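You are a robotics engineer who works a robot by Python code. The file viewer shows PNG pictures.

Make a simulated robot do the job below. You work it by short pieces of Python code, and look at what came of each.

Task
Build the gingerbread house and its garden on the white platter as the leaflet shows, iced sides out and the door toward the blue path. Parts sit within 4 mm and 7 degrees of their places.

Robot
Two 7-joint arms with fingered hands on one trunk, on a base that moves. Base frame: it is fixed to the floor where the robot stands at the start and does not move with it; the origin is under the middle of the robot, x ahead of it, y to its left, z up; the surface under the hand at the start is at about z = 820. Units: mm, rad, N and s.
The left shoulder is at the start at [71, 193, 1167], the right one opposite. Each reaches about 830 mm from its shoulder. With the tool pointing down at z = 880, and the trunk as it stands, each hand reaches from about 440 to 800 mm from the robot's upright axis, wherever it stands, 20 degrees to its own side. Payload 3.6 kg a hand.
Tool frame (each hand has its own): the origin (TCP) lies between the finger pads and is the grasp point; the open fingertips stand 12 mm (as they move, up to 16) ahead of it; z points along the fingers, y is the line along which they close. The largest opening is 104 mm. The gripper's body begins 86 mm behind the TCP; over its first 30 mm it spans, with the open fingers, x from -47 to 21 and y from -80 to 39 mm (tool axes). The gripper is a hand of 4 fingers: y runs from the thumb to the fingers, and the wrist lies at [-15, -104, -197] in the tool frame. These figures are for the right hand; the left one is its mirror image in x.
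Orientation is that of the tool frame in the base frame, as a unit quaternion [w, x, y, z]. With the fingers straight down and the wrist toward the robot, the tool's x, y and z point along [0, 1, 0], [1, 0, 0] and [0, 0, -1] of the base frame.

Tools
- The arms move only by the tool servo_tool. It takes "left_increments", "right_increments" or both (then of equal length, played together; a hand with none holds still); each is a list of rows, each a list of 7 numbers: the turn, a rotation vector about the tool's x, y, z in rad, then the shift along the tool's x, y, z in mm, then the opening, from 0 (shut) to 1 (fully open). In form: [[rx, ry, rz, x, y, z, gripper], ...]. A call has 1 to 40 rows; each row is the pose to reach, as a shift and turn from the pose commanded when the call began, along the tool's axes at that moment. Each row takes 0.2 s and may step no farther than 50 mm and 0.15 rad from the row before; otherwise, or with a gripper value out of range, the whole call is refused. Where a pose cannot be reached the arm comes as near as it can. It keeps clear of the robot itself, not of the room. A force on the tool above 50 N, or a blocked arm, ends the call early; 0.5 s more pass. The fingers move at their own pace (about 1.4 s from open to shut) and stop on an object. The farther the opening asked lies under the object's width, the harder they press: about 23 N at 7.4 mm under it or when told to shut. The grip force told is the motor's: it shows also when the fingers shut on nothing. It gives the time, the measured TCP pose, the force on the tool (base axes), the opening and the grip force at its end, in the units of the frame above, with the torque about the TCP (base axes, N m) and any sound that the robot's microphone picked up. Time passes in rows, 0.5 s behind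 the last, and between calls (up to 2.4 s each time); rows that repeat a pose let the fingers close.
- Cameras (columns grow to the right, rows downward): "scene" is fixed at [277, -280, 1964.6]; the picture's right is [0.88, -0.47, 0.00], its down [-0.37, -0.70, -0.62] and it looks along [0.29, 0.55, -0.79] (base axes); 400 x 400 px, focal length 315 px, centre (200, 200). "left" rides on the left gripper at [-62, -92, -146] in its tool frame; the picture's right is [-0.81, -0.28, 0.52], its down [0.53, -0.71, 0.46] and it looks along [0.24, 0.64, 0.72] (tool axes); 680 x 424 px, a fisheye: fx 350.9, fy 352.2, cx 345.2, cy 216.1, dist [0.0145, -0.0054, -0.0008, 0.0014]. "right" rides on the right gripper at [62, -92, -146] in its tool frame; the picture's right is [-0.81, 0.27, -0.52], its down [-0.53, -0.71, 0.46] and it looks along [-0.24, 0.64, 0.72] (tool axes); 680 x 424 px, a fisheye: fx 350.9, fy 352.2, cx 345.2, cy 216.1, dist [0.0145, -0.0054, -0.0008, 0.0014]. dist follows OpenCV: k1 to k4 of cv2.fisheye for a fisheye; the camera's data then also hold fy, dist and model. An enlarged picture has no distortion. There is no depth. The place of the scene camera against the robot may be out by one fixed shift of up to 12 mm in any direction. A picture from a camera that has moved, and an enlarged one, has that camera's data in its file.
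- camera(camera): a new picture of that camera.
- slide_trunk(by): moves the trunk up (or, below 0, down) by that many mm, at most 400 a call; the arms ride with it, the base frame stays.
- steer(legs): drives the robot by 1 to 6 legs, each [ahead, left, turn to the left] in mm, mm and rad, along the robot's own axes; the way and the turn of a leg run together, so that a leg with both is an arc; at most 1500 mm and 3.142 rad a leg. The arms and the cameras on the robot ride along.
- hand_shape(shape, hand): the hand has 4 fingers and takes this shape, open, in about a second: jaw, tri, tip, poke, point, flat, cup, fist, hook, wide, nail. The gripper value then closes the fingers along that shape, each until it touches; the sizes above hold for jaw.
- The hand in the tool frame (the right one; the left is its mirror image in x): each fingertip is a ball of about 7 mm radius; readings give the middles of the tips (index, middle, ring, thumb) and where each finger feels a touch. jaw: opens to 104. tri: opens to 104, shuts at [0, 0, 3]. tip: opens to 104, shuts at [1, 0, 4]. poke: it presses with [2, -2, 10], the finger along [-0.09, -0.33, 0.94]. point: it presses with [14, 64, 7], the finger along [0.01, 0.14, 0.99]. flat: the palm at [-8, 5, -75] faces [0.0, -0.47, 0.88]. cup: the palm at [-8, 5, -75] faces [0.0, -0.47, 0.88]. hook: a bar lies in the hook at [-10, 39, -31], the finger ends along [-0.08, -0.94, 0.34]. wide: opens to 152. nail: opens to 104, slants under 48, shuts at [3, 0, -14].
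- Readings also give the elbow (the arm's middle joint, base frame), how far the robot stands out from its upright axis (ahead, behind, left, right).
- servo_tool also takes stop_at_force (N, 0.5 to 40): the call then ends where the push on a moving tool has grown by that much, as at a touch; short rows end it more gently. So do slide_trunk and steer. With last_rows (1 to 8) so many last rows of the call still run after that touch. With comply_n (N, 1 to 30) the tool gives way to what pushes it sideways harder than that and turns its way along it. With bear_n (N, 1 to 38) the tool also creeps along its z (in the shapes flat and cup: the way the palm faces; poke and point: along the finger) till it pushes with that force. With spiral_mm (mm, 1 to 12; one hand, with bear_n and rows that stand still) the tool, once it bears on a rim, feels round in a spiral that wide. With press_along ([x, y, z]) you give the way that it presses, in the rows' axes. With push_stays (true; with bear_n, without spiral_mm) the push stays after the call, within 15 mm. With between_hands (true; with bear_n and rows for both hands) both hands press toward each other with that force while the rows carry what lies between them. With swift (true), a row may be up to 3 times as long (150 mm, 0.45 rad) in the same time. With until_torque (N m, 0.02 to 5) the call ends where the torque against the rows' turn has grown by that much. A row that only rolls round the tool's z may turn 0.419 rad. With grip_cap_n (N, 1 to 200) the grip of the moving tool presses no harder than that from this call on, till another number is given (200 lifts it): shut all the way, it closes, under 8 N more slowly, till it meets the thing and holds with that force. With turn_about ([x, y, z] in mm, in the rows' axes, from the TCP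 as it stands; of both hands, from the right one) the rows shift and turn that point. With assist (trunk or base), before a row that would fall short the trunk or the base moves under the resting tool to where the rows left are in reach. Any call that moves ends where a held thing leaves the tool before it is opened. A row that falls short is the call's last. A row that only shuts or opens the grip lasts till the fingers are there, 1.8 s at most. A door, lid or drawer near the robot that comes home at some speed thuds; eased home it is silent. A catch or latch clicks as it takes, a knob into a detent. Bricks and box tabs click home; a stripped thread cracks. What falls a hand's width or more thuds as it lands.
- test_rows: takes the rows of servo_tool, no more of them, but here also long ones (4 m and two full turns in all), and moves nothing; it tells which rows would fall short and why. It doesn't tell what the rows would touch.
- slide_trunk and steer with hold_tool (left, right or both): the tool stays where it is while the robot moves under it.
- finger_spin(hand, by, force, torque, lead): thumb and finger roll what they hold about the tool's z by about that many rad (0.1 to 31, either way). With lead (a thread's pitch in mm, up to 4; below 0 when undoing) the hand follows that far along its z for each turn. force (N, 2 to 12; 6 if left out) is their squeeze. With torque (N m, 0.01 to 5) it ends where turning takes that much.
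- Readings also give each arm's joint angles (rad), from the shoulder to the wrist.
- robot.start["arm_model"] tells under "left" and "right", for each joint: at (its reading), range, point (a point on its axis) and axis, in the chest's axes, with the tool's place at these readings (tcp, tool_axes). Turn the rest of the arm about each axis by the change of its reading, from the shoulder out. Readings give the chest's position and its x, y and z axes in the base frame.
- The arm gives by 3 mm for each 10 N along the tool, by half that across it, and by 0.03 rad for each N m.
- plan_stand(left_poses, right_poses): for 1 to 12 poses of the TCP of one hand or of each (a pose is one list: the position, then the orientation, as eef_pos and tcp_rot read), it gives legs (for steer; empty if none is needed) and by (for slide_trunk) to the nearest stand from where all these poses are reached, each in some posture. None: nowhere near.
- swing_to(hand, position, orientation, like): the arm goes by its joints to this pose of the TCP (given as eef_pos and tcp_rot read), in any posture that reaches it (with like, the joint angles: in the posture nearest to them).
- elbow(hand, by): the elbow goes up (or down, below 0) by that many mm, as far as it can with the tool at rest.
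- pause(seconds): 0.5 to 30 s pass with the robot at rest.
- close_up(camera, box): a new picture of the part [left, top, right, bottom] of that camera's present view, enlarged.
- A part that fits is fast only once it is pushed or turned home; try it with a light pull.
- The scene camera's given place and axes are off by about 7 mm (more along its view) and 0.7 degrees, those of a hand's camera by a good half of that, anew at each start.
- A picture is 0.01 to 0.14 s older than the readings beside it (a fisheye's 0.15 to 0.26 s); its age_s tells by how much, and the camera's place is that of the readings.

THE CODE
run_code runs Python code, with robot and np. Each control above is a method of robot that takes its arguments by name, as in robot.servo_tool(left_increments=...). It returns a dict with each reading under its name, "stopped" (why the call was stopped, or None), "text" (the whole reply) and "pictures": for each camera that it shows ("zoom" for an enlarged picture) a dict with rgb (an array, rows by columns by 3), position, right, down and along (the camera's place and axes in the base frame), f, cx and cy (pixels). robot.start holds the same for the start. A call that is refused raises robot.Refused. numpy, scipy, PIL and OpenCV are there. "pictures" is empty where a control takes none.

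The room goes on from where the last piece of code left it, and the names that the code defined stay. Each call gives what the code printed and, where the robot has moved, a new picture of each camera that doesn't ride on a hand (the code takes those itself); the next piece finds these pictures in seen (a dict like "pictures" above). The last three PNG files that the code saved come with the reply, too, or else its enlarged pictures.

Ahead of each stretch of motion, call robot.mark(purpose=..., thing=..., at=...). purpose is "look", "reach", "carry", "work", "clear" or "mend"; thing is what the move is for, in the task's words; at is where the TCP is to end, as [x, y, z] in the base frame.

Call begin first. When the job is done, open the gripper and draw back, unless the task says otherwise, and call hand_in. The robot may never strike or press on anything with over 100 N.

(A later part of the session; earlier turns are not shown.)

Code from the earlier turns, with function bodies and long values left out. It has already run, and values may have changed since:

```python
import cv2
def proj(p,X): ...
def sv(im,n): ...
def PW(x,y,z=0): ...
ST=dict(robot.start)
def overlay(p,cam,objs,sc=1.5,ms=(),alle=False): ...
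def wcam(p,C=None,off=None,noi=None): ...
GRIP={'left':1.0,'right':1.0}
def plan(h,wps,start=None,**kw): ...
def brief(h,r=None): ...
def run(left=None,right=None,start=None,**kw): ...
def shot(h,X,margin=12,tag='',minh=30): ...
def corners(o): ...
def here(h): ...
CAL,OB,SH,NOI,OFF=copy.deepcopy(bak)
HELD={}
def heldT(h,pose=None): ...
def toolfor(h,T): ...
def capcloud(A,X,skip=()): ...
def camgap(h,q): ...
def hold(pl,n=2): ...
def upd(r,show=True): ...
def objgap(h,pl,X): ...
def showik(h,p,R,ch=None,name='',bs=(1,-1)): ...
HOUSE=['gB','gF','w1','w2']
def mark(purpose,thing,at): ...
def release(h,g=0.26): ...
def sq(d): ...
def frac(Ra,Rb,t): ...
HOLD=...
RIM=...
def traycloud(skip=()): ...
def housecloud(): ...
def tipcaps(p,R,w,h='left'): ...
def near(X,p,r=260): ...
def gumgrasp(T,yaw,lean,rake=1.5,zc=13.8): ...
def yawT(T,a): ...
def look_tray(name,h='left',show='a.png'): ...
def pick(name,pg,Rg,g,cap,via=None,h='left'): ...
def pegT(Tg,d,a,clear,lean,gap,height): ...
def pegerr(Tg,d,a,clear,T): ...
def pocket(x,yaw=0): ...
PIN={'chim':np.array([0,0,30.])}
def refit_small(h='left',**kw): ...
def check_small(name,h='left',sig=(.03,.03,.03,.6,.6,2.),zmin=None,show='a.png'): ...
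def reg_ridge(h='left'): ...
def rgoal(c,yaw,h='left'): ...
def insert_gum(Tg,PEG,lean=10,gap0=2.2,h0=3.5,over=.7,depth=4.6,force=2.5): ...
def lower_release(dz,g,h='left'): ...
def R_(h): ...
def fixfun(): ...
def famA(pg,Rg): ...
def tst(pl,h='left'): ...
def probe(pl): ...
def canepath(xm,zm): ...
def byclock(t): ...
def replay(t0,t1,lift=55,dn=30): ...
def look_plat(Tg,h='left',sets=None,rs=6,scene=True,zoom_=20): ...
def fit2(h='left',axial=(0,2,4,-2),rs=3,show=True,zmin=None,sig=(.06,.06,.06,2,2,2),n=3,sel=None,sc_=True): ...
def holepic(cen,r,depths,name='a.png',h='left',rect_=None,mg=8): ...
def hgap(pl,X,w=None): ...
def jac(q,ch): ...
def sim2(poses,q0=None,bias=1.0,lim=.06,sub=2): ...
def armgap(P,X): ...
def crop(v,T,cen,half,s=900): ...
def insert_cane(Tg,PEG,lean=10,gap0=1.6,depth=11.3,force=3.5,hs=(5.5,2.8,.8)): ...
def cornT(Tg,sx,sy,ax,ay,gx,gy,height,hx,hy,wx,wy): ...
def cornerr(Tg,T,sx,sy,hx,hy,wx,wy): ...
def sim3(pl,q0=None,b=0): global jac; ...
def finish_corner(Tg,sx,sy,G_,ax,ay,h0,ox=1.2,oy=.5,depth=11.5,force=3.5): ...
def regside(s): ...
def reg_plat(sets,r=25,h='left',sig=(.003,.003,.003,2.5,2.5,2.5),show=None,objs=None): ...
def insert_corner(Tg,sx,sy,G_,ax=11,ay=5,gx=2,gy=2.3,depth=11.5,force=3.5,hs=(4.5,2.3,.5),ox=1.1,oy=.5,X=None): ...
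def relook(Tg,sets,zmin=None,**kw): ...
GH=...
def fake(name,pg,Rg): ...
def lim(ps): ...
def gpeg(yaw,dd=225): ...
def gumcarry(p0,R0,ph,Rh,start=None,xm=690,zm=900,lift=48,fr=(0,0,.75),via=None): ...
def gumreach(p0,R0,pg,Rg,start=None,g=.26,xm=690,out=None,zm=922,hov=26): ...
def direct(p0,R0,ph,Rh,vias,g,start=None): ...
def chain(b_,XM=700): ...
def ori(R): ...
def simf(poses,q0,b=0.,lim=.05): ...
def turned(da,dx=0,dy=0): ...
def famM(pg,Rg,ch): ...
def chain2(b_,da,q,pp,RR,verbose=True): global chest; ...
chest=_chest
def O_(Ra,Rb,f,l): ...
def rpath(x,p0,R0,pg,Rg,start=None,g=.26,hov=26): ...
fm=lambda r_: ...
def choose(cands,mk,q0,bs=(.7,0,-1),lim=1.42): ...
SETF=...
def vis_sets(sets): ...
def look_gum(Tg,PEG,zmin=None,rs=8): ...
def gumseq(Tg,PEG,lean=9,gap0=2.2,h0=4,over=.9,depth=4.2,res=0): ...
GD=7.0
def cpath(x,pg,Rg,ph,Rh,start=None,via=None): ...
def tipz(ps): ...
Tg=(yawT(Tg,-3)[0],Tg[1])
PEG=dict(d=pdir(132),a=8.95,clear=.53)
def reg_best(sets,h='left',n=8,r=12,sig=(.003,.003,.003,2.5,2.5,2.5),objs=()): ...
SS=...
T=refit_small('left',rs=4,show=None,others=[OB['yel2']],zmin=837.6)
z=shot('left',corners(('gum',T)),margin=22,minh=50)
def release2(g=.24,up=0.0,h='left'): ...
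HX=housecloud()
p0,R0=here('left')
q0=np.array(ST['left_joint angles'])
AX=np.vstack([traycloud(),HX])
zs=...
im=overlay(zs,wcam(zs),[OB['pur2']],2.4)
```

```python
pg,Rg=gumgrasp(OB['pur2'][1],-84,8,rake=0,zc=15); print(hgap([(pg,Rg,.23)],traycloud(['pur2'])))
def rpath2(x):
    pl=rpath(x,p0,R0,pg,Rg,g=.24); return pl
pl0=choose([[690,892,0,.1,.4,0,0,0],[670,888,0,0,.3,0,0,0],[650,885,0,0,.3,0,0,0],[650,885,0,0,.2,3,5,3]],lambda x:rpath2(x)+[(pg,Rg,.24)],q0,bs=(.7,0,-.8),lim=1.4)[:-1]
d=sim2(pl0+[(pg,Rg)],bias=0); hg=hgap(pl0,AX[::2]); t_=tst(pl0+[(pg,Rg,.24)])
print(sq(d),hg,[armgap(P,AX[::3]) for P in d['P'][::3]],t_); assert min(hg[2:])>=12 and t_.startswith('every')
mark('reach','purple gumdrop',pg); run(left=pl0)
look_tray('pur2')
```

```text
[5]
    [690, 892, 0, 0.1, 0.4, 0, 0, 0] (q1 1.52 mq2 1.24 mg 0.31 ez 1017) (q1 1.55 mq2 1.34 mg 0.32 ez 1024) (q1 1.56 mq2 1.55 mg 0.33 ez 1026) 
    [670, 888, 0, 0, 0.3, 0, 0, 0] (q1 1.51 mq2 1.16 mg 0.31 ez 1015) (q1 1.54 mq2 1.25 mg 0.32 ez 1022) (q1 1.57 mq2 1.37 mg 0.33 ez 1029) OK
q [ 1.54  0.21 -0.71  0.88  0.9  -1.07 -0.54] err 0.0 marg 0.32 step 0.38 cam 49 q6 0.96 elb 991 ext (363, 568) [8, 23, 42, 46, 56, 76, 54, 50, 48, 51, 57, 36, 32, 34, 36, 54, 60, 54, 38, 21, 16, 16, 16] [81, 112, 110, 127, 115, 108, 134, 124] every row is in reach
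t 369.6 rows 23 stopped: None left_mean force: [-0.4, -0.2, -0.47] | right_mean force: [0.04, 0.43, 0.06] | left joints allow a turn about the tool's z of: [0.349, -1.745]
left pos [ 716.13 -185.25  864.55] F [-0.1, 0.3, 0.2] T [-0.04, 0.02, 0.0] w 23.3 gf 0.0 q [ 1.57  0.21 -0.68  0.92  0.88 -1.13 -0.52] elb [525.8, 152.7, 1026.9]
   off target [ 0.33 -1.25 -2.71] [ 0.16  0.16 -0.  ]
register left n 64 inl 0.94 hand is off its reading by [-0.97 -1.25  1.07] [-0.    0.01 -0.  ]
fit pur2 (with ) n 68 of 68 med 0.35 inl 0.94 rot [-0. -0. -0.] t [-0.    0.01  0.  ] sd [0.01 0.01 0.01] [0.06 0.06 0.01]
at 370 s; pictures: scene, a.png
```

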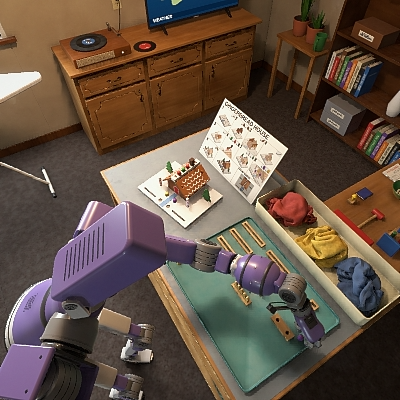

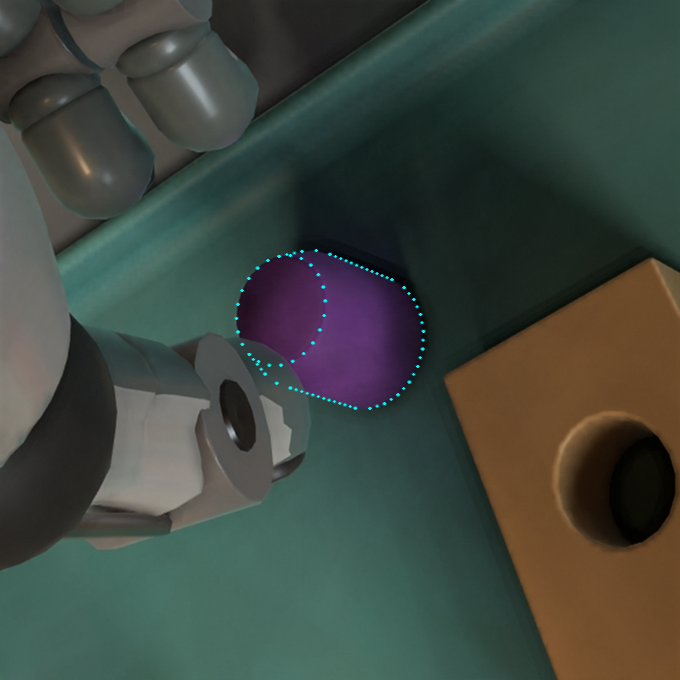

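```python
pg,Rg=gumgrasp(OB['pur2'][1],-84,8,rake=0,zc=15); pg=pg-Rg[:,1]*.5; PIN['pur2']=np.array([0,0,15.])
pick('pur2',pg,Rg,.24,7)
T=refit_small(); print(T)
p0,R0=here('left'); q0=np.array(ST['left_joint angles']); CH=chest(); AY=np.vstack([traycloud(['pur2']),HX])
for YAW in(-60,-75):
    PEG=gpeg(YAW,225); Tg=rgoal(GH['FL'],YAW); ph,Rh=toolfor('left',pegT(Tg,lean=8,gap=2.3,height=7,**PEG))
    ins=[toolfor('left',pegT(Tg,lean=l,gap=g_,height=z_,**PEG))+(w_,) for l,g_,z_,w_ in((9,2.2,7,.12),(9,-.7,-1.8,.12),(0,.5,-3.5,.12),(0,.5,-3.5,.24))]; print(YAW,hgap(ins,HX))
    pl=choose([[720,915,.3,.8,1,0,0,0],[730,930,.3,.8,1,0,0,0],[730,930,.3,.8,1,-6,-5,0],[730,935,.3,.8,1,-10,-8,0],[740,940,.3,.8,1,-14,-12,0]],lambda x:cpath(x,p0,R0,ph,Rh,via=PW(-158,-100,72)),q0)
    if pl: d=sim2(pl,bias=0); d2=sim2(ins,q0=d['q'],bias=0); print(sq(d),round(camgap('left',d['q'])),d2['cam'],hgap(pl,AY[::2],12),objgap('left',pl,AY),tst(pl))
```

```text
t 370.8 rows 4 stopped: None left joints allow a turn about the tool's z of: [0.349, -1.745]
left pos [ 719.59 -181.55  841.06] F [-1.5, -0.7, -1.0] T [-0.01, -0.01, -0.02] w 23.3 gf 0.0 q [ 1.54  0.21 -0.68  0.88  0.88 -1.08 -0.56] elb [520.3, 151.4, 1019.8]
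   off target [ 3.84  1.93 -0.21] [ 0.15  0.11 -0.04]
closed t 371.9 touch [[-5.9, 10.3, 4.9], [4.1, 6.0, 3.0], None, [0.1, -7.5, 2.3]] w 7.8 gf 4.4 F [0.6, 0.4, 0.2]
fit held pur2 n 53 of 55 med 0.20 inl 0.98 rot [-0.07 -0.08 -0.13] t [-0.19  0.19  0.33] sd [0.44 0.33 2.4 ] [0.46 0.48 0.78]
   axis in tool [ 0.17 -0.   -0.98] pinch point off [-1.76  0.04 -1.53] turned by [-0.36 -1.98  1.64] tilt 2.1
   pinch centre in tool [-1.8   1.34  1.96] touch y 1.99 -> shift along view 1.13
(array([[ 1.  ,  0.04,  0.04],
       [-0.04,  1.  ,  0.  ],
       [-0.04, -0.  ,  1.  ]]), array([ 718.26, -183.48,  823.34]))
-60 [19, 18, 14, 15]
    [720, 915, 0.3, 0.8, 1, 0, 0, 0] (q1 -0.29 mq2 1.10 mg 0.31 ez 964) (q1 -0.39 mq2 1.26 mg 0.31 ez 984) (q1 2.04 mq2 2.64 mg -0.08 ez 1157) 
    [730, 930, 0.3, 0.8, 1, 0, 0, 0] (q1 -0.25 mq2 1.10 mg 0.32 ez 957) (q1 -0.35 mq2 1.26 mg 0.32 ez 977) (q1 2.02 mq2 2.64 mg -0.07 ez 1160) 
    [730, 930, 0.3, 0.8, 1, -6, -5, 0] (q1 -0.21 mq2 1.06 mg 0.31 ez 950) (q1 -0.32 mq2 1.19 mg 0.33 ez 969) (q1 1.99 mq2 2.63 mg -0.07 ez 1167) 
    [730, 935, 0.3, 0.8, 1, -10, -8, 0] (q1 -0.17 mq2 1.04 mg 0.28 ez 944) (q1 -0.28 mq2 1.17 mg 0.33 ez 963) (q1 -0.43 mq2 1.36 mg 0.33 ez 994) OK
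q [-0.28  0.41  1.54  1.72  1.6  -1.6  -1.48] err 0.0 marg 0.33 step 0.29 cam 45 q6 1.11 elb 953 ext (329, 567) 51 47 [14, 34, 48, 54, 61, 45, 45, 50, 56, 78, 85, 87, 88, 85, 83, 91, 69, 58, 50, 58, 48, 43, 24, 19, 19, 19] [12, 24, 41, 48, 55, 43, 38, 43, 52, 74, 77, 79, 80, 78, 78, 89, 77, 59, 57, 57, 52, 40, 25, 21, 21, 21] every row is in reach
-75 [22, 20, 17, 20]
    [720, 915, 0.3, 0.8, 1, 0, 0, 0] (q1 -0.26 mq2 1.10 mg 0.21 ez 971) (q1 -0.36 mq2 1.25 mg 0.30 ez 990) (q1 1.81 mq2 2.49 mg 0.07 ez 1201) 
    [730, 930, 0.3, 0.8, 1, 0, 0, 0] (q1 -0.22 mq2 1.10 mg 0.18 ez 965) (q1 -0.33 mq2 1.24 mg 0.26 ez 983) (q1 1.82 mq2 2.49 mg 0.07 ez 1201) 
    [730, 930, 0.3, 0.8, 1, -6, -5, 0] (q1 -0.18 mq2 1.07 mg 0.14 ez 959) (q1 -0.29 mq2 1.19 mg 0.23 ez 977) (q1 -0.41 mq2 1.38 mg 0.32 ez 999) OK
q [-0.29  0.51  1.52  1.57  1.68 -1.75 -1.7 ] err 0.0 marg 0.23 step 0.29 cam 40 q6 1.11 elb 961 ext (360, 567) 51 48 [14, 34, 47, 53, 60, 44, 42, 47, 53, 75, 81, 83, 85, 81, 80, 87, 64, 55, 54, 59, 54, 46, 27, 22, 22, 22] [12, 24, 41, 47, 54, 41, 36, 41, 49, 70, 73, 75, 76, 74, 75, 87, 77, 60, 57, 57, 52, 40, 25, 21, 21, 21] every row is in reach
at 372 s; pictures: scene, a.png
```

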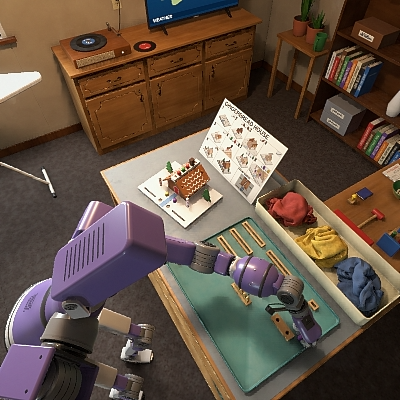

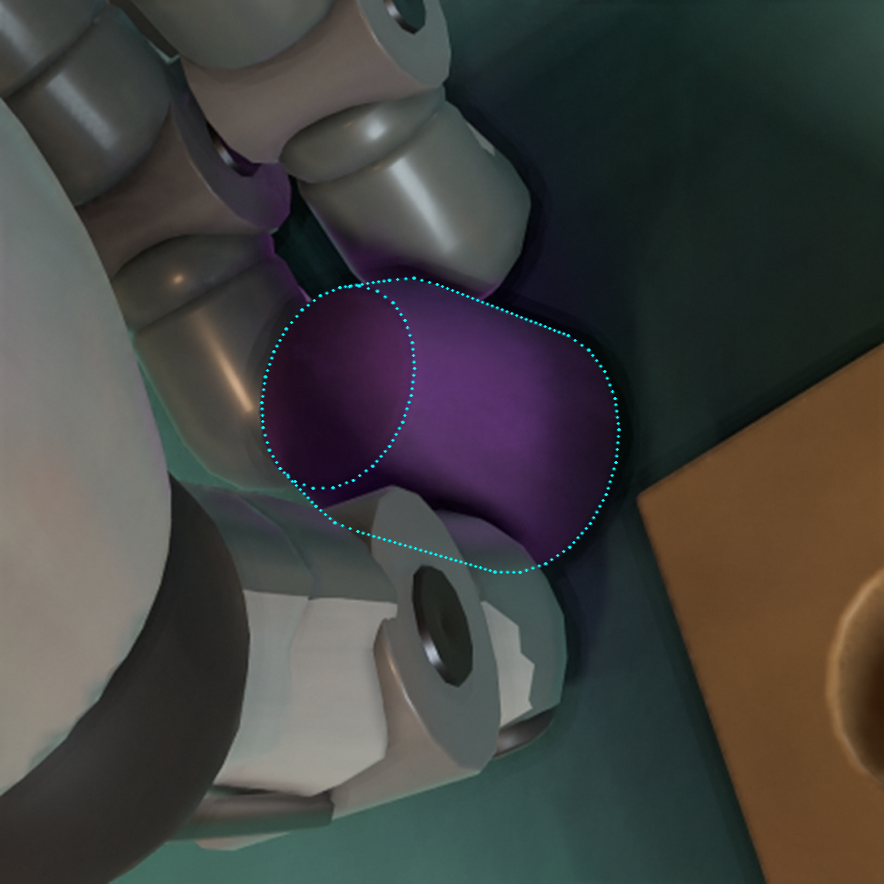

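```python
for YAW in(-50,-42,-35):
    PEG=gpeg(YAW,205); Tg=rgoal(GH['FL'],YAW); ph,Rh=toolfor('left',pegT(Tg,lean=8,gap=2.3,height=7,**PEG))
    ins=[toolfor('left',pegT(Tg,lean=l,gap=g_,height=z_,**PEG))+(w_,) for l,g_,z_,w_ in((9,2.2,7,.12),(9,-.7,-1.8,.12),(0,.5,-3.5,.12),(0,.5,-3.5,.24))]; print(YAW,hgap(ins,HX),[lim(p_) for p_ in ins])
    pl=choose([[730,930,.2,.6,1,0,0,0],[730,930,.2,.6,1,-6,-5,0],[730,935,.2,.6,1,-10,-8,0],[740,940,.2,.6,1,-14,-12,0]],lambda x:cpath(x,p0,R0,ph,Rh,via=PW(-158,-100,72)),q0)
    if pl: d=sim2(pl,bias=0); d2=sim2(ins,q0=d['q'],bias=0); print(sq(d),round(camgap('left',d['q'])),d2['cam'],hgap(pl,AY[::2],12),tst(pl))
```

```text
-50 [17, 16, 12, 12] ['r2 30', 'r2 33', 'r2 23', 'r2 23']
    [730, 930, 0.2, 0.6, 1, 0, 0, 0] (q1 -0.22 mq2 1.09 mg 0.28 ez 948) (q1 -0.33 mq2 1.24 mg 0.28 ez 968) (q1 2.05 mq2 2.68 mg -0.12 ez 1155) 
    [730, 930, 0.2, 0.6, 1, -6, -5, 0] (q1 -0.19 mq2 1.05 mg 0.28 ez 941) (q1 -0.30 mq2 1.18 mg 0.28 ez 962) (q1 -0.44 mq2 1.39 mg 0.28 ez 991) OK
q [-0.3   0.36  1.54  1.78  1.58 -1.5  -1.32] err 0.0 marg 0.28 step 0.3 cam 51 q6 1.11 elb 953 ext (317, 567) 54 53 [14, 34, 48, 53, 60, 44, 42, 48, 54, 76, 81, 83, 84, 81, 80, 90, 69, 57, 48, 55, 43, 38, 23, 17, 17, 17] every row is in reach
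-42 [16, 15, 11, 9] ['r2 28', 'r2 32', 'r2 22', 'r2 22']
    [730, 930, 0.2, 0.6, 1, 0, 0, 0] (q1 -0.24 mq2 1.09 mg 0.21 ez 945) (q1 -0.35 mq2 1.24 mg 0.21 ez 967) (q1 1.02 mq2 2.47 mg 0.09 ez 1307) 
    [730, 930, 0.2, 0.6, 1, -6, -5, 0] (q1 -0.20 mq2 1.05 mg 0.22 ez 938) (q1 -0.31 mq2 1.19 mg 0.22 ez 960) (q1 2.06 mq2 2.73 mg -0.16 ez 1151) 
    [730, 935, 0.2, 0.6, 1, -10, -8, 0] (q1 -0.17 mq2 1.03 mg 0.22 ez 933) (q1 -0.29 mq2 1.16 mg 0.22 ez 954) (q1 -0.44 mq2 1.36 mg 0.22 ez 988) OK
q [-0.29  0.31  1.54  1.86  1.51 -1.44 -1.18] err 0.0 marg 0.22 step 0.29 cam 57 q6 1.11 elb 947 ext (302, 567) 59 58 [14, 34, 48, 54, 61, 45, 45, 51, 57, 79, 85, 87, 88, 86, 84, 92, 71, 56, 47, 52, 41, 36, 22, 16, 16, 16] every row is in reach
-35 [16, 15, 10, 8] ['r2 27', 'r2 31', 'r2 21', 'r2 21']
    [730, 930, 0.2, 0.6, 1, 0, 0, 0] (q1 -0.25 mq2 1.09 mg 0.16 ez 944) (q1 -0.36 mq2 1.24 mg 0.16 ez 967) (q1 1.44 mq2 2.57 mg -0.01 ez 1279) 
    [730, 930, 0.2, 0.6, 1, -6, -5, 0] (q1 -0.21 mq2 1.05 mg 0.16 ez 937) (q1 -0.33 mq2 1.19 mg 0.16 ez 960) (q1 1.35 mq2 2.56 mg 0.01 ez 1291) 
    [730, 935, 0.2, 0.6, 1, -10, -8, 0] (q1 -0.18 mq2 1.03 mg 0.17 ez 931) (q1 -0.30 mq2 1.16 mg 0.17 ez 954) (q1 -0.39 mq2 1.38 mg 0.17 ez 974) OK
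q [-0.3   0.27  1.52  1.93  1.45 -1.35 -1.06] err 0.0 marg 0.17 step 0.29 cam 65 q6 1.11 elb 947 ext (288, 567) 66 65 [14, 34, 48, 54, 61, 45, 45, 51, 57, 79, 85, 87, 88, 86, 84, 92, 72, 54, 47, 50, 40, 36, 22, 16, 16, 16] every row is in reach
at 372 s; pictures: scene
```

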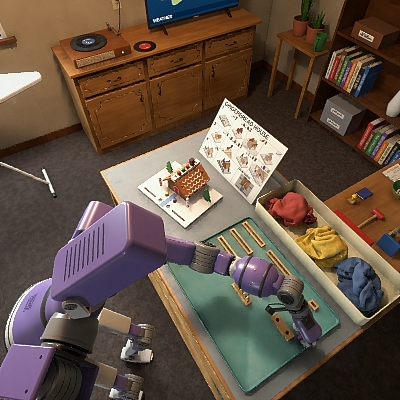

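```python
YAW=-48; PEG=gpeg(YAW,205); Tg=rgoal(GH['FL'],YAW); ph,Rh=toolfor('left',pegT(Tg,lean=8,gap=2.3,height=7,**PEG))
pl=choose([[730,930,.2,.6,1,-6,-5,0],[730,935,.2,.6,1,-10,-8,0],[740,940,.2,.6,1,-14,-12,0]],lambda x:cpath(x,p0,R0,ph,Rh,via=PW(-158,-100,72)),q0)
hg=hgap(pl,AY[::2],12); assert min(hg)>=12 and tst(pl).startswith('every')
mark('carry','purple gumdrop',ph); run(left=pl)
print('camgap',camgap('left',np.array(ST['left_joint angles'])),ST['left_fingertips'])
T=look_gum(Tg,PEG)
```

```text
[730, 930, 0.2, 0.6, 1, -6, -5, 0] (q1 -0.19 mq2 1.05 mg 0.27 ez 941) (q1 -0.30 mq2 1.18 mg 0.27 ez 961) (q1 -0.40 mq2 1.40 mg 0.27 ez 980) OK
t 377.3 rows 26 stopped: None left_mean force: [0.03, 0.3, 0.19] | left_touch: [[-7.4, 8.9, 5.2], [3.5, 6.1, 3.3], -, [-0.3, -7.8, 3.3]] | right_mean force: [-0.14, 0.0, 0.45] | left joints allow a turn about the tool's z of: [2.443, -5.934]
left pos [528.69 577.13 863.11] F [0.4, 0.3, -0.5] T [0.02, 0.01, -0.03] w 6.2 gf 6.8 q [-0.31  0.33  1.53  1.81  1.58 -1.47 -1.29] elb [180.6, 507.5, 962.1]
   off target [-3.59 -3.3  -0.27] [-0.02 -0.18 -0.02]
camgap 56.40960729477308 [[-10.0, 13.4, 4.9], [7.6, 9.1, 3.9], [25.4, -4.2, -66.2], [-0.7, -13.0, 2.4]]
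register left n 356 inl 0.99 hand is off its reading by [-1.45  1.2  -2.08] [-0.08  0.05 -0.13]
fit held pur2 n 39 of 39 med 0.22 inl 1.00 rot [ 0.04 -0.    0.14] t [ 0.04 -0.01 -0.04] sd [0.63 0.43 2.46] [0.84 0.16 0.72]
   axis in tool [ 0.06  0.04 -1.  ] pinch point off [-0.76  1.64 -0.43] turned by [ 2.37  6.26 -0.02] tilt 10.9
   pinch centre in tool [-2.25  3.57  2.68] touch y 1.68 -> shift along view -0.22
   low edge: gap -0.38 side 3.53 height 5.03 | lean along 8.6 across 6.6 yaw 0.7 | centre off [-3.17 -2.14  6.37]
at 377 s; pictures: scene, a.png
```

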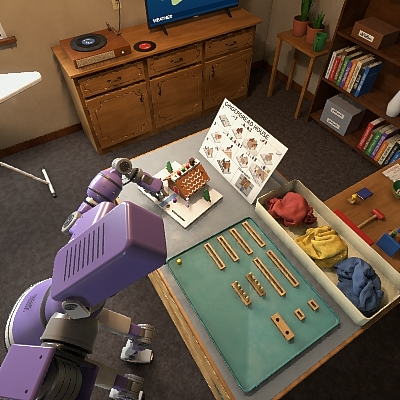

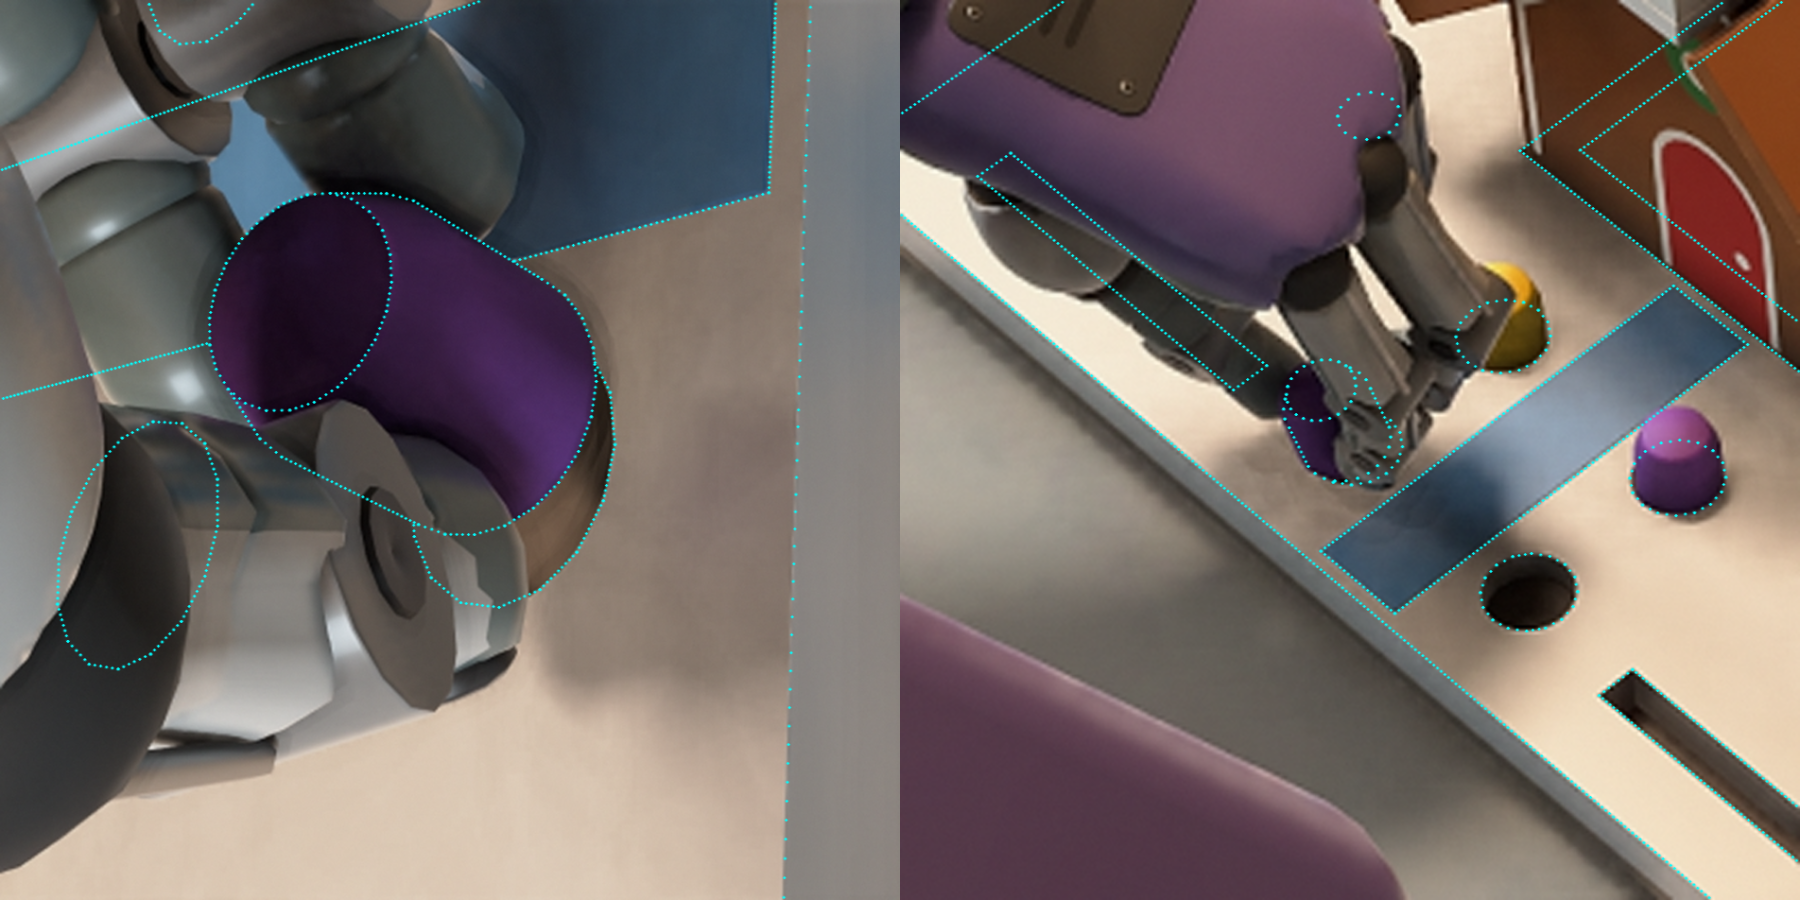

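```python
PEG=gpeg(YAW,228); pegerr(Tg,T=heldT('left'),**PEG)
def gum_in(Tg,PEG,h0,lean=10,gap=2.4,depth=4.4,force=3):
    st=[(lean,gap,h0),(lean,gap,(h0+1.2)/2),(lean,gap,1.2),(lean,gap*.9,-.7),(lean,.7,-1.35),(lean*.95,-.45,-1.8),(lean*.68,-.45,-2.2),(lean*.38,-.1,-2.8),(lean*.1,.3,-(2.8+depth)/2),(0,.45,-depth),(0,.45,-depth)]
    sq_=[toolfor('left',pegT(Tg,lean=l,gap=g,height=z,**PEG))+(0.0,) for l,g,z in st]
    hg=hgap(sq_,HX,10); print(hg,[tipz(p_) for p_ in sq_],sim2(sq_,bias=0)['cam']); assert min(hg)>=4
    mark('carry',gum_in.thing,sq_[-1][0]); return run(left=sq_,stop_at_force=force)
gum_in.thing='purple gumdrop'
r=gum_in(Tg,PEG,4.6,depth=4.3)
T=look_gum(Tg,PEG,zmin=837.6,rs=5)
```

```text
low edge: gap -1.69 side 2.92 height 4.73 | lean along 10.6 across 2.7 yaw 0.7 | centre off [-3.17 -2.14  6.37]
[16, 15, 15, 14, 15, 16, 15, 13, 12, 11, 11] [10.6, 8.9, 7.2, 5.3, 4.7, 4.2, 3.4, 2.3, 1.1, 0.2, 0.2] 50
t 379.6 rows 11 stopped: stopped in row 9 (left hand): the force on the tool changed by as much as was asked; the commanded pose now lies on the row's line, as far along as the tool got left_touch: [[-7.3, 9.4, 4.8], [3.8, 5.8, 2.7], -, [-0.7, -5.9, 2.2]] | left joints allow a turn about the tool's z of: [2.269, -5.76] | stopped in row 9 (left hand): the force on the tool changed by as much as was asked; the commanded pose now lies on the row's line, as far along as the tool got
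left pos [531.99 583.07 855.67] F [-0.4, -0.7, 0.5] T [-0.01, 0.0, 0.0] w 6.2 gf 6.9 q [-0.32  0.38  1.51  1.72  1.6  -1.5  -1.28] elb [195.1, 514.9, 967.4]
   off target [-0.8   0.91  5.04] [ 0.4  -7.62  0.4 ]
register left n 367 inl 0.98 hand is off its reading by [-1.42  0.59 -1.34] [-0.05  0.09 -0.02]
fit held pur2 n 30 of 30 med 0.17 inl 0.97 rot [ 0.03  0.03 -0.17] t [0.   0.01 0.  ] sd [0.68 0.82 2.81] [1.12 0.27 0.95]
   axis in tool [ 0.05  0.04 -1.  ] pinch point off [-0.4   0.1  -0.97] turned by [0.21 1.05 1.87] tilt 8.3
   pinch centre in tool [-2.85  3.47  1.59] touch y 2.71 -> shift along view 0.82
   low edge: gap 0.84 side -1.39 height -1.35 | lean along 8.1 across 1.4 yaw -1.4 | centre off [ 0.62  1.23 -0.08]
at 380 s; pictures: scene, a.png
```

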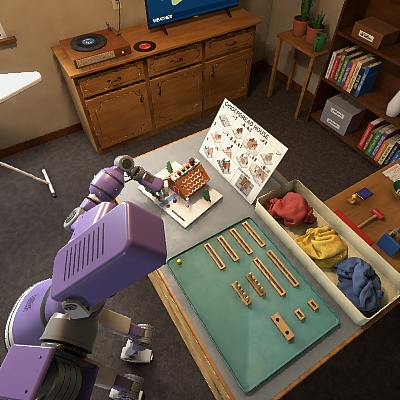

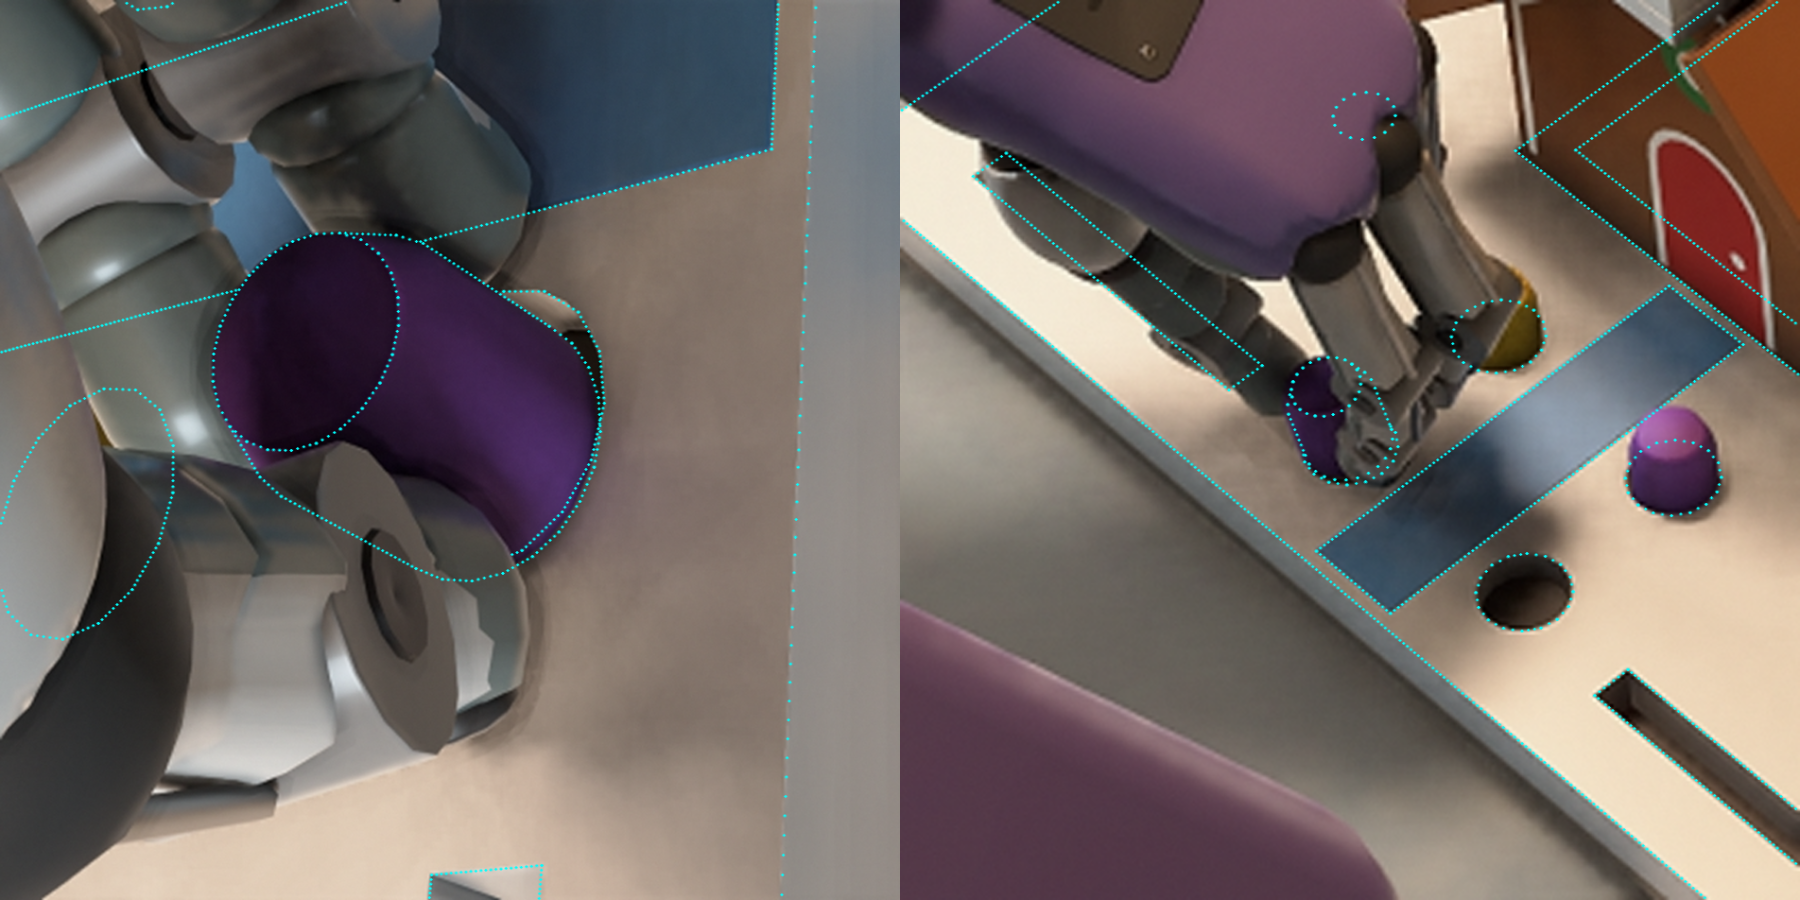

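```python
Tg=(yawT(Tg,-1.4)[0],Tg[1]); sd=np.cross([0,0,1],PEG['d'])
st=[(8,1.3,-.7,.3),(8,1.0,-1.2,.45),(7,.3,-1.9,.35),(4.5,.2,-2.5,.2),(2,.35,-3.2,.1),(0,.5,-4.0,0),(0,.5,-4.0,0)]
sq_=[toolfor('left',pegT((Tg[0],Tg[1]+sd*s_),lean=l,gap=g,height=z,**PEG))+(0.0,) for l,g,z,s_ in st]; print([tipz(p_) for p_ in sq_])
r=run(left=sq_,stop_at_force=3)
T=look_gum(Tg,PEG,zmin=837.6,rs=5)
```

```text
[4.5, 4.0, 3.2, 2.2, 1.1, -0.1, -0.1]
t 381.6 rows 7 stopped: stopped in row 7 (left hand): the force on the tool changed by as much as was asked; the commanded pose now lies on the row's line, as far along as the tool got left_touch: [[-7.1, 10.1, 5.0], [4.0, 5.8, 4.3], -, [-1.2, -6.4, 4.0]] | left joints allow a turn about the tool's z of: [2.269, -2.443] | stopped in row 7 (left hand): the force on the tool changed by as much as was asked; the commanded pose now lies on the row's line, as far along as the tool got
left pos [534.09 581.23 853.58] F [0.2, 0.6, 0.5] T [0.0, 0.03, 0.02] w 5.5 gf 6.9 q [-0.36  0.47  1.47  1.66  1.59 -1.55 -1.19] elb [211.9, 534.0, 980.8]
   off target [ 1.32 -1.48  2.98] [-0.27 -0.46  0.31]
register left n 361 inl 0.98 hand is off its reading by [-0.94  1.55 -1.87] [ 0.03  0.12 -0.08]
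fit held pur2 n 23 of 24 med 0.20 inl 0.96 rot [-0.02 -0.05  0.07] t [ 0.01  0.   -0.01] sd [0.51 0.85 2.97] [0.99 0.3  1.08]
   axis in tool [ 0.05  0.06 -1.  ] pinch point off [-0.51 -0.93 -1.07] turned by [ 0.76 -0.57  1.25] tilt 0.6
   pinch centre in tool [-3.18  2.93  1.19] touch y 2.64 -> shift along view 1.22
   low edge: gap 0.38 side -0.19 height -2.72 | lean along -0.6 across 0.0 yaw -1.0 | centre off [-0.08  0.22 -2.81]
at 382 s; pictures: scene, a.png
```

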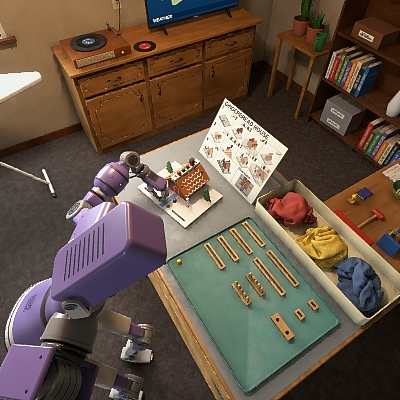

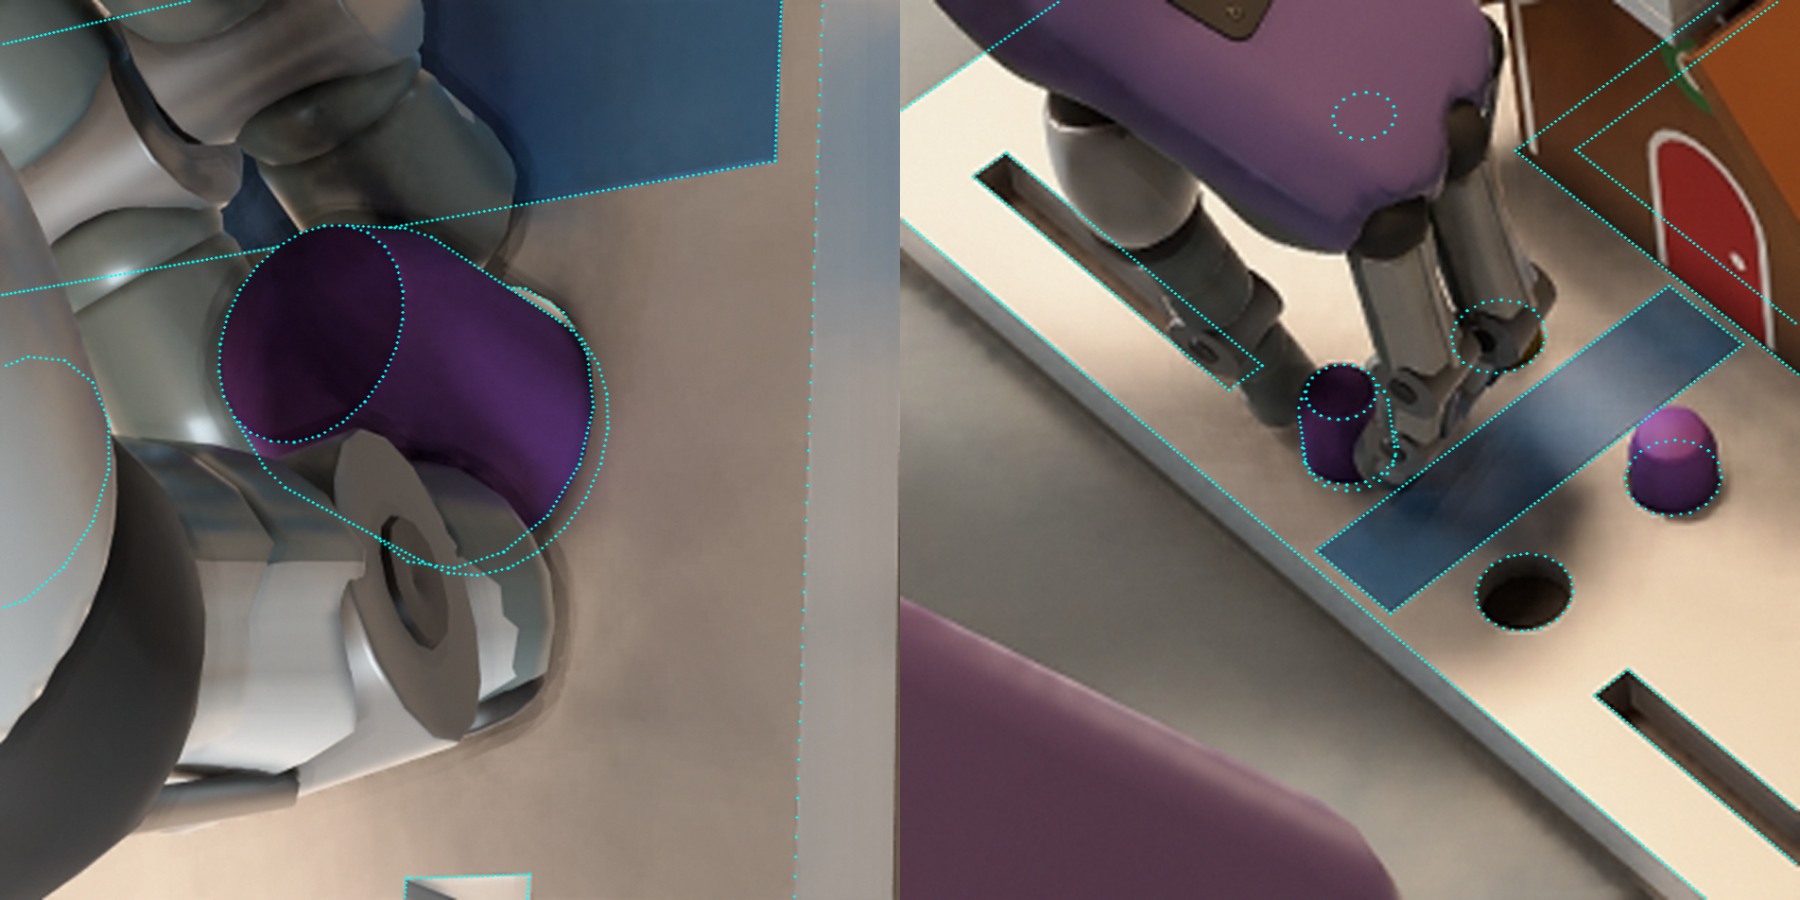

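```python
mark('clear','purple gumdrop',here('left')[0]+[0,0,32]); release('left',.24)
OB['pur2']=('gum',(np.eye(3),GH['FL']-[0,0,GD])); HOUSE.append('pur2'); HX=housecloud()
reg_plat(vis_sets(SETF)); check_small('pur2',zmin=838)
p0,R0=here('left'); q0=np.array(ST['left_joint angles']); CH=chest(); AX=np.vstack([traycloud(),HX])
def ypath(pg,Rg,f=.45,z=890): return hold(plan('left',[(p0+[0,0,32],R0,.25,10),(np.array([515,450,z]),frac(R0,Rg,f),.26,50),(pg+[6,30,50],Rg,.26,26),(pg+[0,0,26],Rg,.26)],v=45,w=.12,acc=2,dec=3))
for yaw in(-80,-95,-110,-125):
    for lean in(0,-8):
        pg,Rg=gumgrasp(OB['yel1'][1],yaw,lean,rake=0,zc=15); pl0=ypath(pg,Rg); d=sim2(pl0+[(pg,Rg)],bias=0)
        print(yaw,lean,hgap([(pg,Rg,.26)],traycloud(['yel1'])),sq(d),round(camgap('left',d['Q'][-2])),d['P'][-1][3].round(),tst(pl0+[(pg,Rg,.26)])[:90])
```

```text
released: w 24.5 touch [None, None, None, [-4.7, -26.3, 12.0]] F [-0.2, 0.1, 0.8]
register left n 349 inl 0.98 hand is off its reading by [-0.68  1.45 -2.2 ] [ 0.04  0.05 -0.1 ]
fit pur2 n 103 of 107 med 0.27 inl 0.87 rot [-0.19  0.12 -0.2 ] t [-0.28  0.03  0.49] sd [0.39 0.45 1.49] [0.26 0.13 0.22]
   pur2 off its place by [-0.26  0.11  0.49] tilt 0.2
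-80 0 [3] q [ 0.05  0.25  0.85  2.45  1.24 -1.84 -0.83] err 13.4 marg 0.06 step 0.14 cam 42 q6 1.56 elb 882 ext (258, 446) 45 [240. 426. 882.] left hand would fall short: row 10, 11, 12, 13 (row 10: joint 4 at its end (1 is at the sh
-80 -8 [3] q [-0.26  0.61  0.77  2.39  1.46 -1.44 -0.64] err 0.0 marg 0.08 step 0.13 cam 46 q6 1.44 elb 967 ext (264, 446) 72 [265. 529. 967.] every row is in reach
-95 0 [3] q [-0.26  0.64  0.75  2.41  1.48 -1.47 -0.89] err 0.0 marg 0.07 step 0.13 cam 44 q6 1.47 elb 970 ext (261, 446) 61 [272. 531. 970.] every row is in reach
-95 -8 [3] q [-0.24  0.75  0.71  2.31  1.58 -1.47 -0.82] err 0.0 marg 0.16 step 0.13 cam 43 q6 1.47 elb 985 ext (286, 446) 62 [303. 539. 985.] every row is in reach
-110 0 [4] q [-0.23  0.77  0.7   2.33  1.59 -1.51 -1.08] err 0.0 marg 0.14 step 0.13 cam 37 q6 1.51 elb 987 ext (281, 446) 52 [309. 540. 987.] every row is in reach
-110 -8 [5] q [-0.21  0.9   0.63  2.25  1.68 -1.5  -1.  ] err 0.0 marg 0.23 step 0.14 cam 36 q6 1.5 elb 987 ext (304, 446) 54 [ 343.  545. 1007.] every row is in reach
-125 0 [7] q [-0.21  0.91  0.62  2.27  1.69 -1.54 -1.26] err 0.0 marg 0.21 step 0.13 cam 32 q6 1.54 elb 987 ext (298, 446) 46 [ 346.  545. 1007.] every row is in reach
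-125 -8 [7] q [-0.18  1.07  0.51  2.19  1.78 -1.5  -1.18] err 0.0 marg 0.24 step 0.14 cam 30 q6 1.5 elb 987 ext (318, 446) 49 [ 385.  545. 1036.] every row is in reach
at 383 s; pictures: scene, a.png
```

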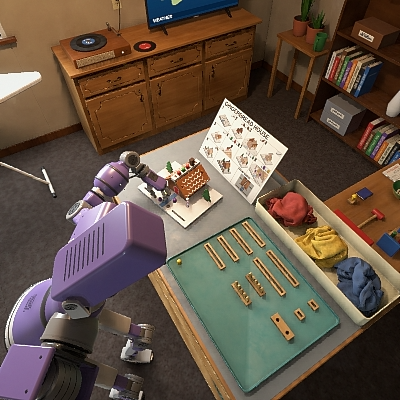

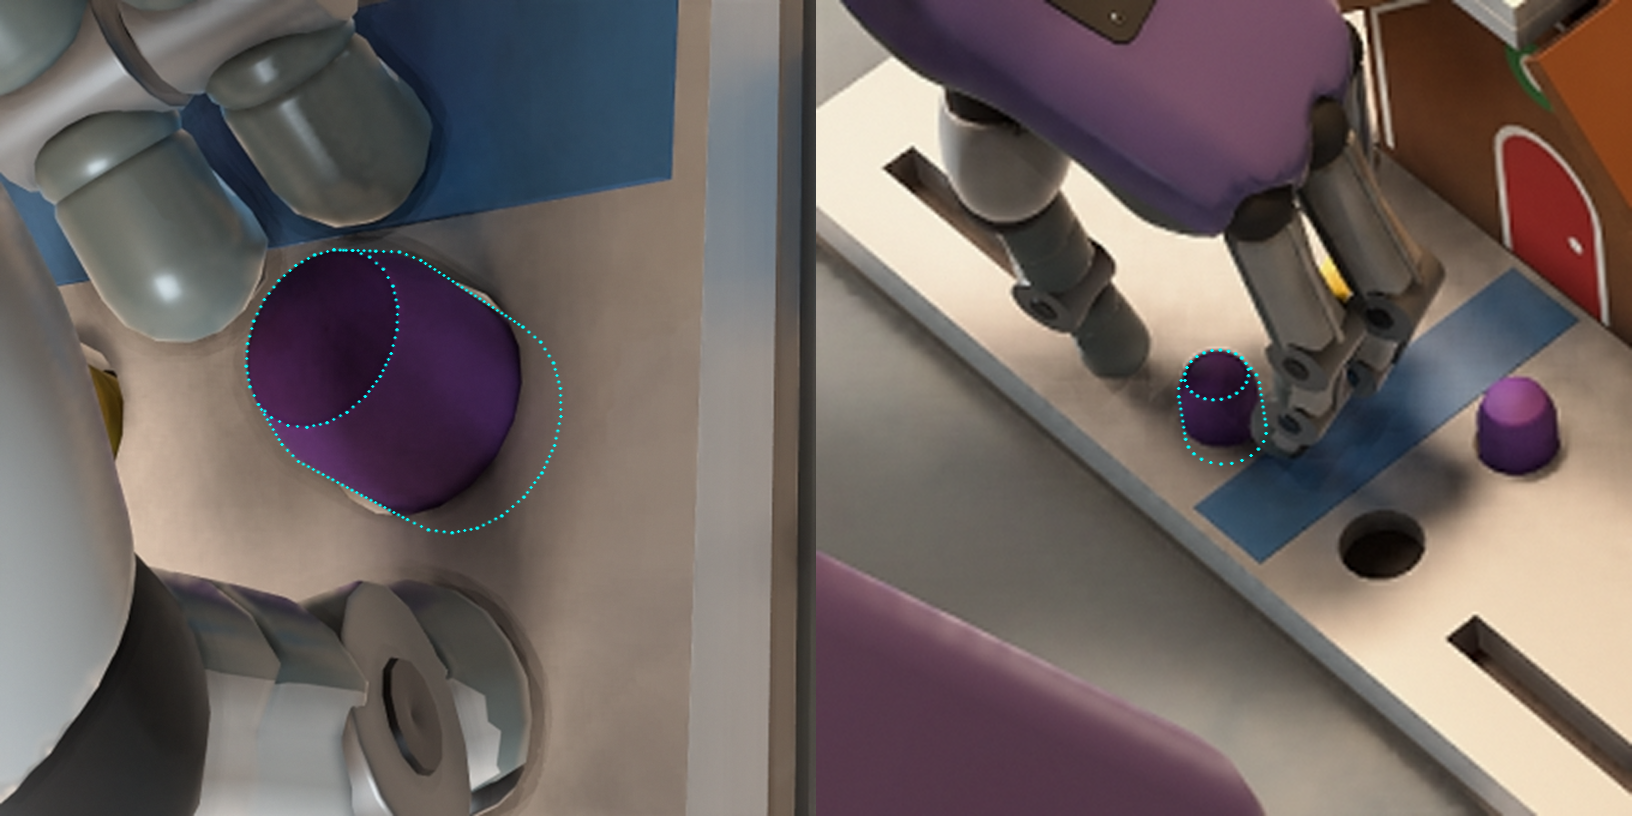

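```python
pg,Rg=gumgrasp(OB['yel1'][1],-102,-4,rake=0,zc=15)
pl0=hold(plan('left',[(p0+[0,0,32],R0,.24,10),(np.array([512,440,888]),frac(R0,Rg,.3),.24,50),(pg+[6,34,48],frac(R0,Rg,.92),.24,26),(pg+[0,0,26],Rg,.24)],v=45,w=.13,acc=2,dec=3)); d=sim2(pl0+[(pg,Rg)],bias=0); hg=hgap(pl0,AX[::2]); t_=tst(pl0+[(pg,Rg,.24)])
print(sq(d),hg,hgap([(pg,Rg,.24)],traycloud(['yel1'])),t_); assert min(hg[2:])>=12 and t_.startswith('every')
mark('reach','yellow gumdrop',pg); run(left=pl0)
look_tray('yel1')
```

```text
q [-0.22  0.75  0.7   2.33  1.57 -1.51 -0.94] err 0.0 marg 0.15 step 0.14 cam 47 q6 1.51 elb 980 ext (282, 446) [6, 22, 40, 63, 86, 94, 74, 54, 44, 27, 18, 16, 16, 16] [5] every row is in reach
t 386.0 rows 14 stopped: None left_mean force: [0.04, -0.42, 0.35] | right_mean force: [0.04, 0.09, -0.09] | left joints allow a turn about the tool's z of: [2.967, -0.349]
left pos [476.77 261.19 867.65] F [0.8, -0.1, -0.1] T [-0.01, -0.03, -0.03] w 23.7 gf 0.0 q [-0.23  0.78  0.78  2.37  1.64 -1.53 -0.88] elb [314.5, 544.7, 988.2]
   off target [ 0.83 -1.43  0.36] [-0.05 -0.06 -0.14]
register left n 46 inl 0.96 hand is off its reading by [-0.32  2.19  0.5 ] [0.01 0.   0.  ]
fit yel1 (with ) n 46 of 46 med 0.26 inl 0.96 rot [-0. -0. -0.] t [ 0. -0. -0.] sd [0.01 0.01 0.01] [0.06 0.07 0.01]
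at 386 s; pictures: scene, a.png
```

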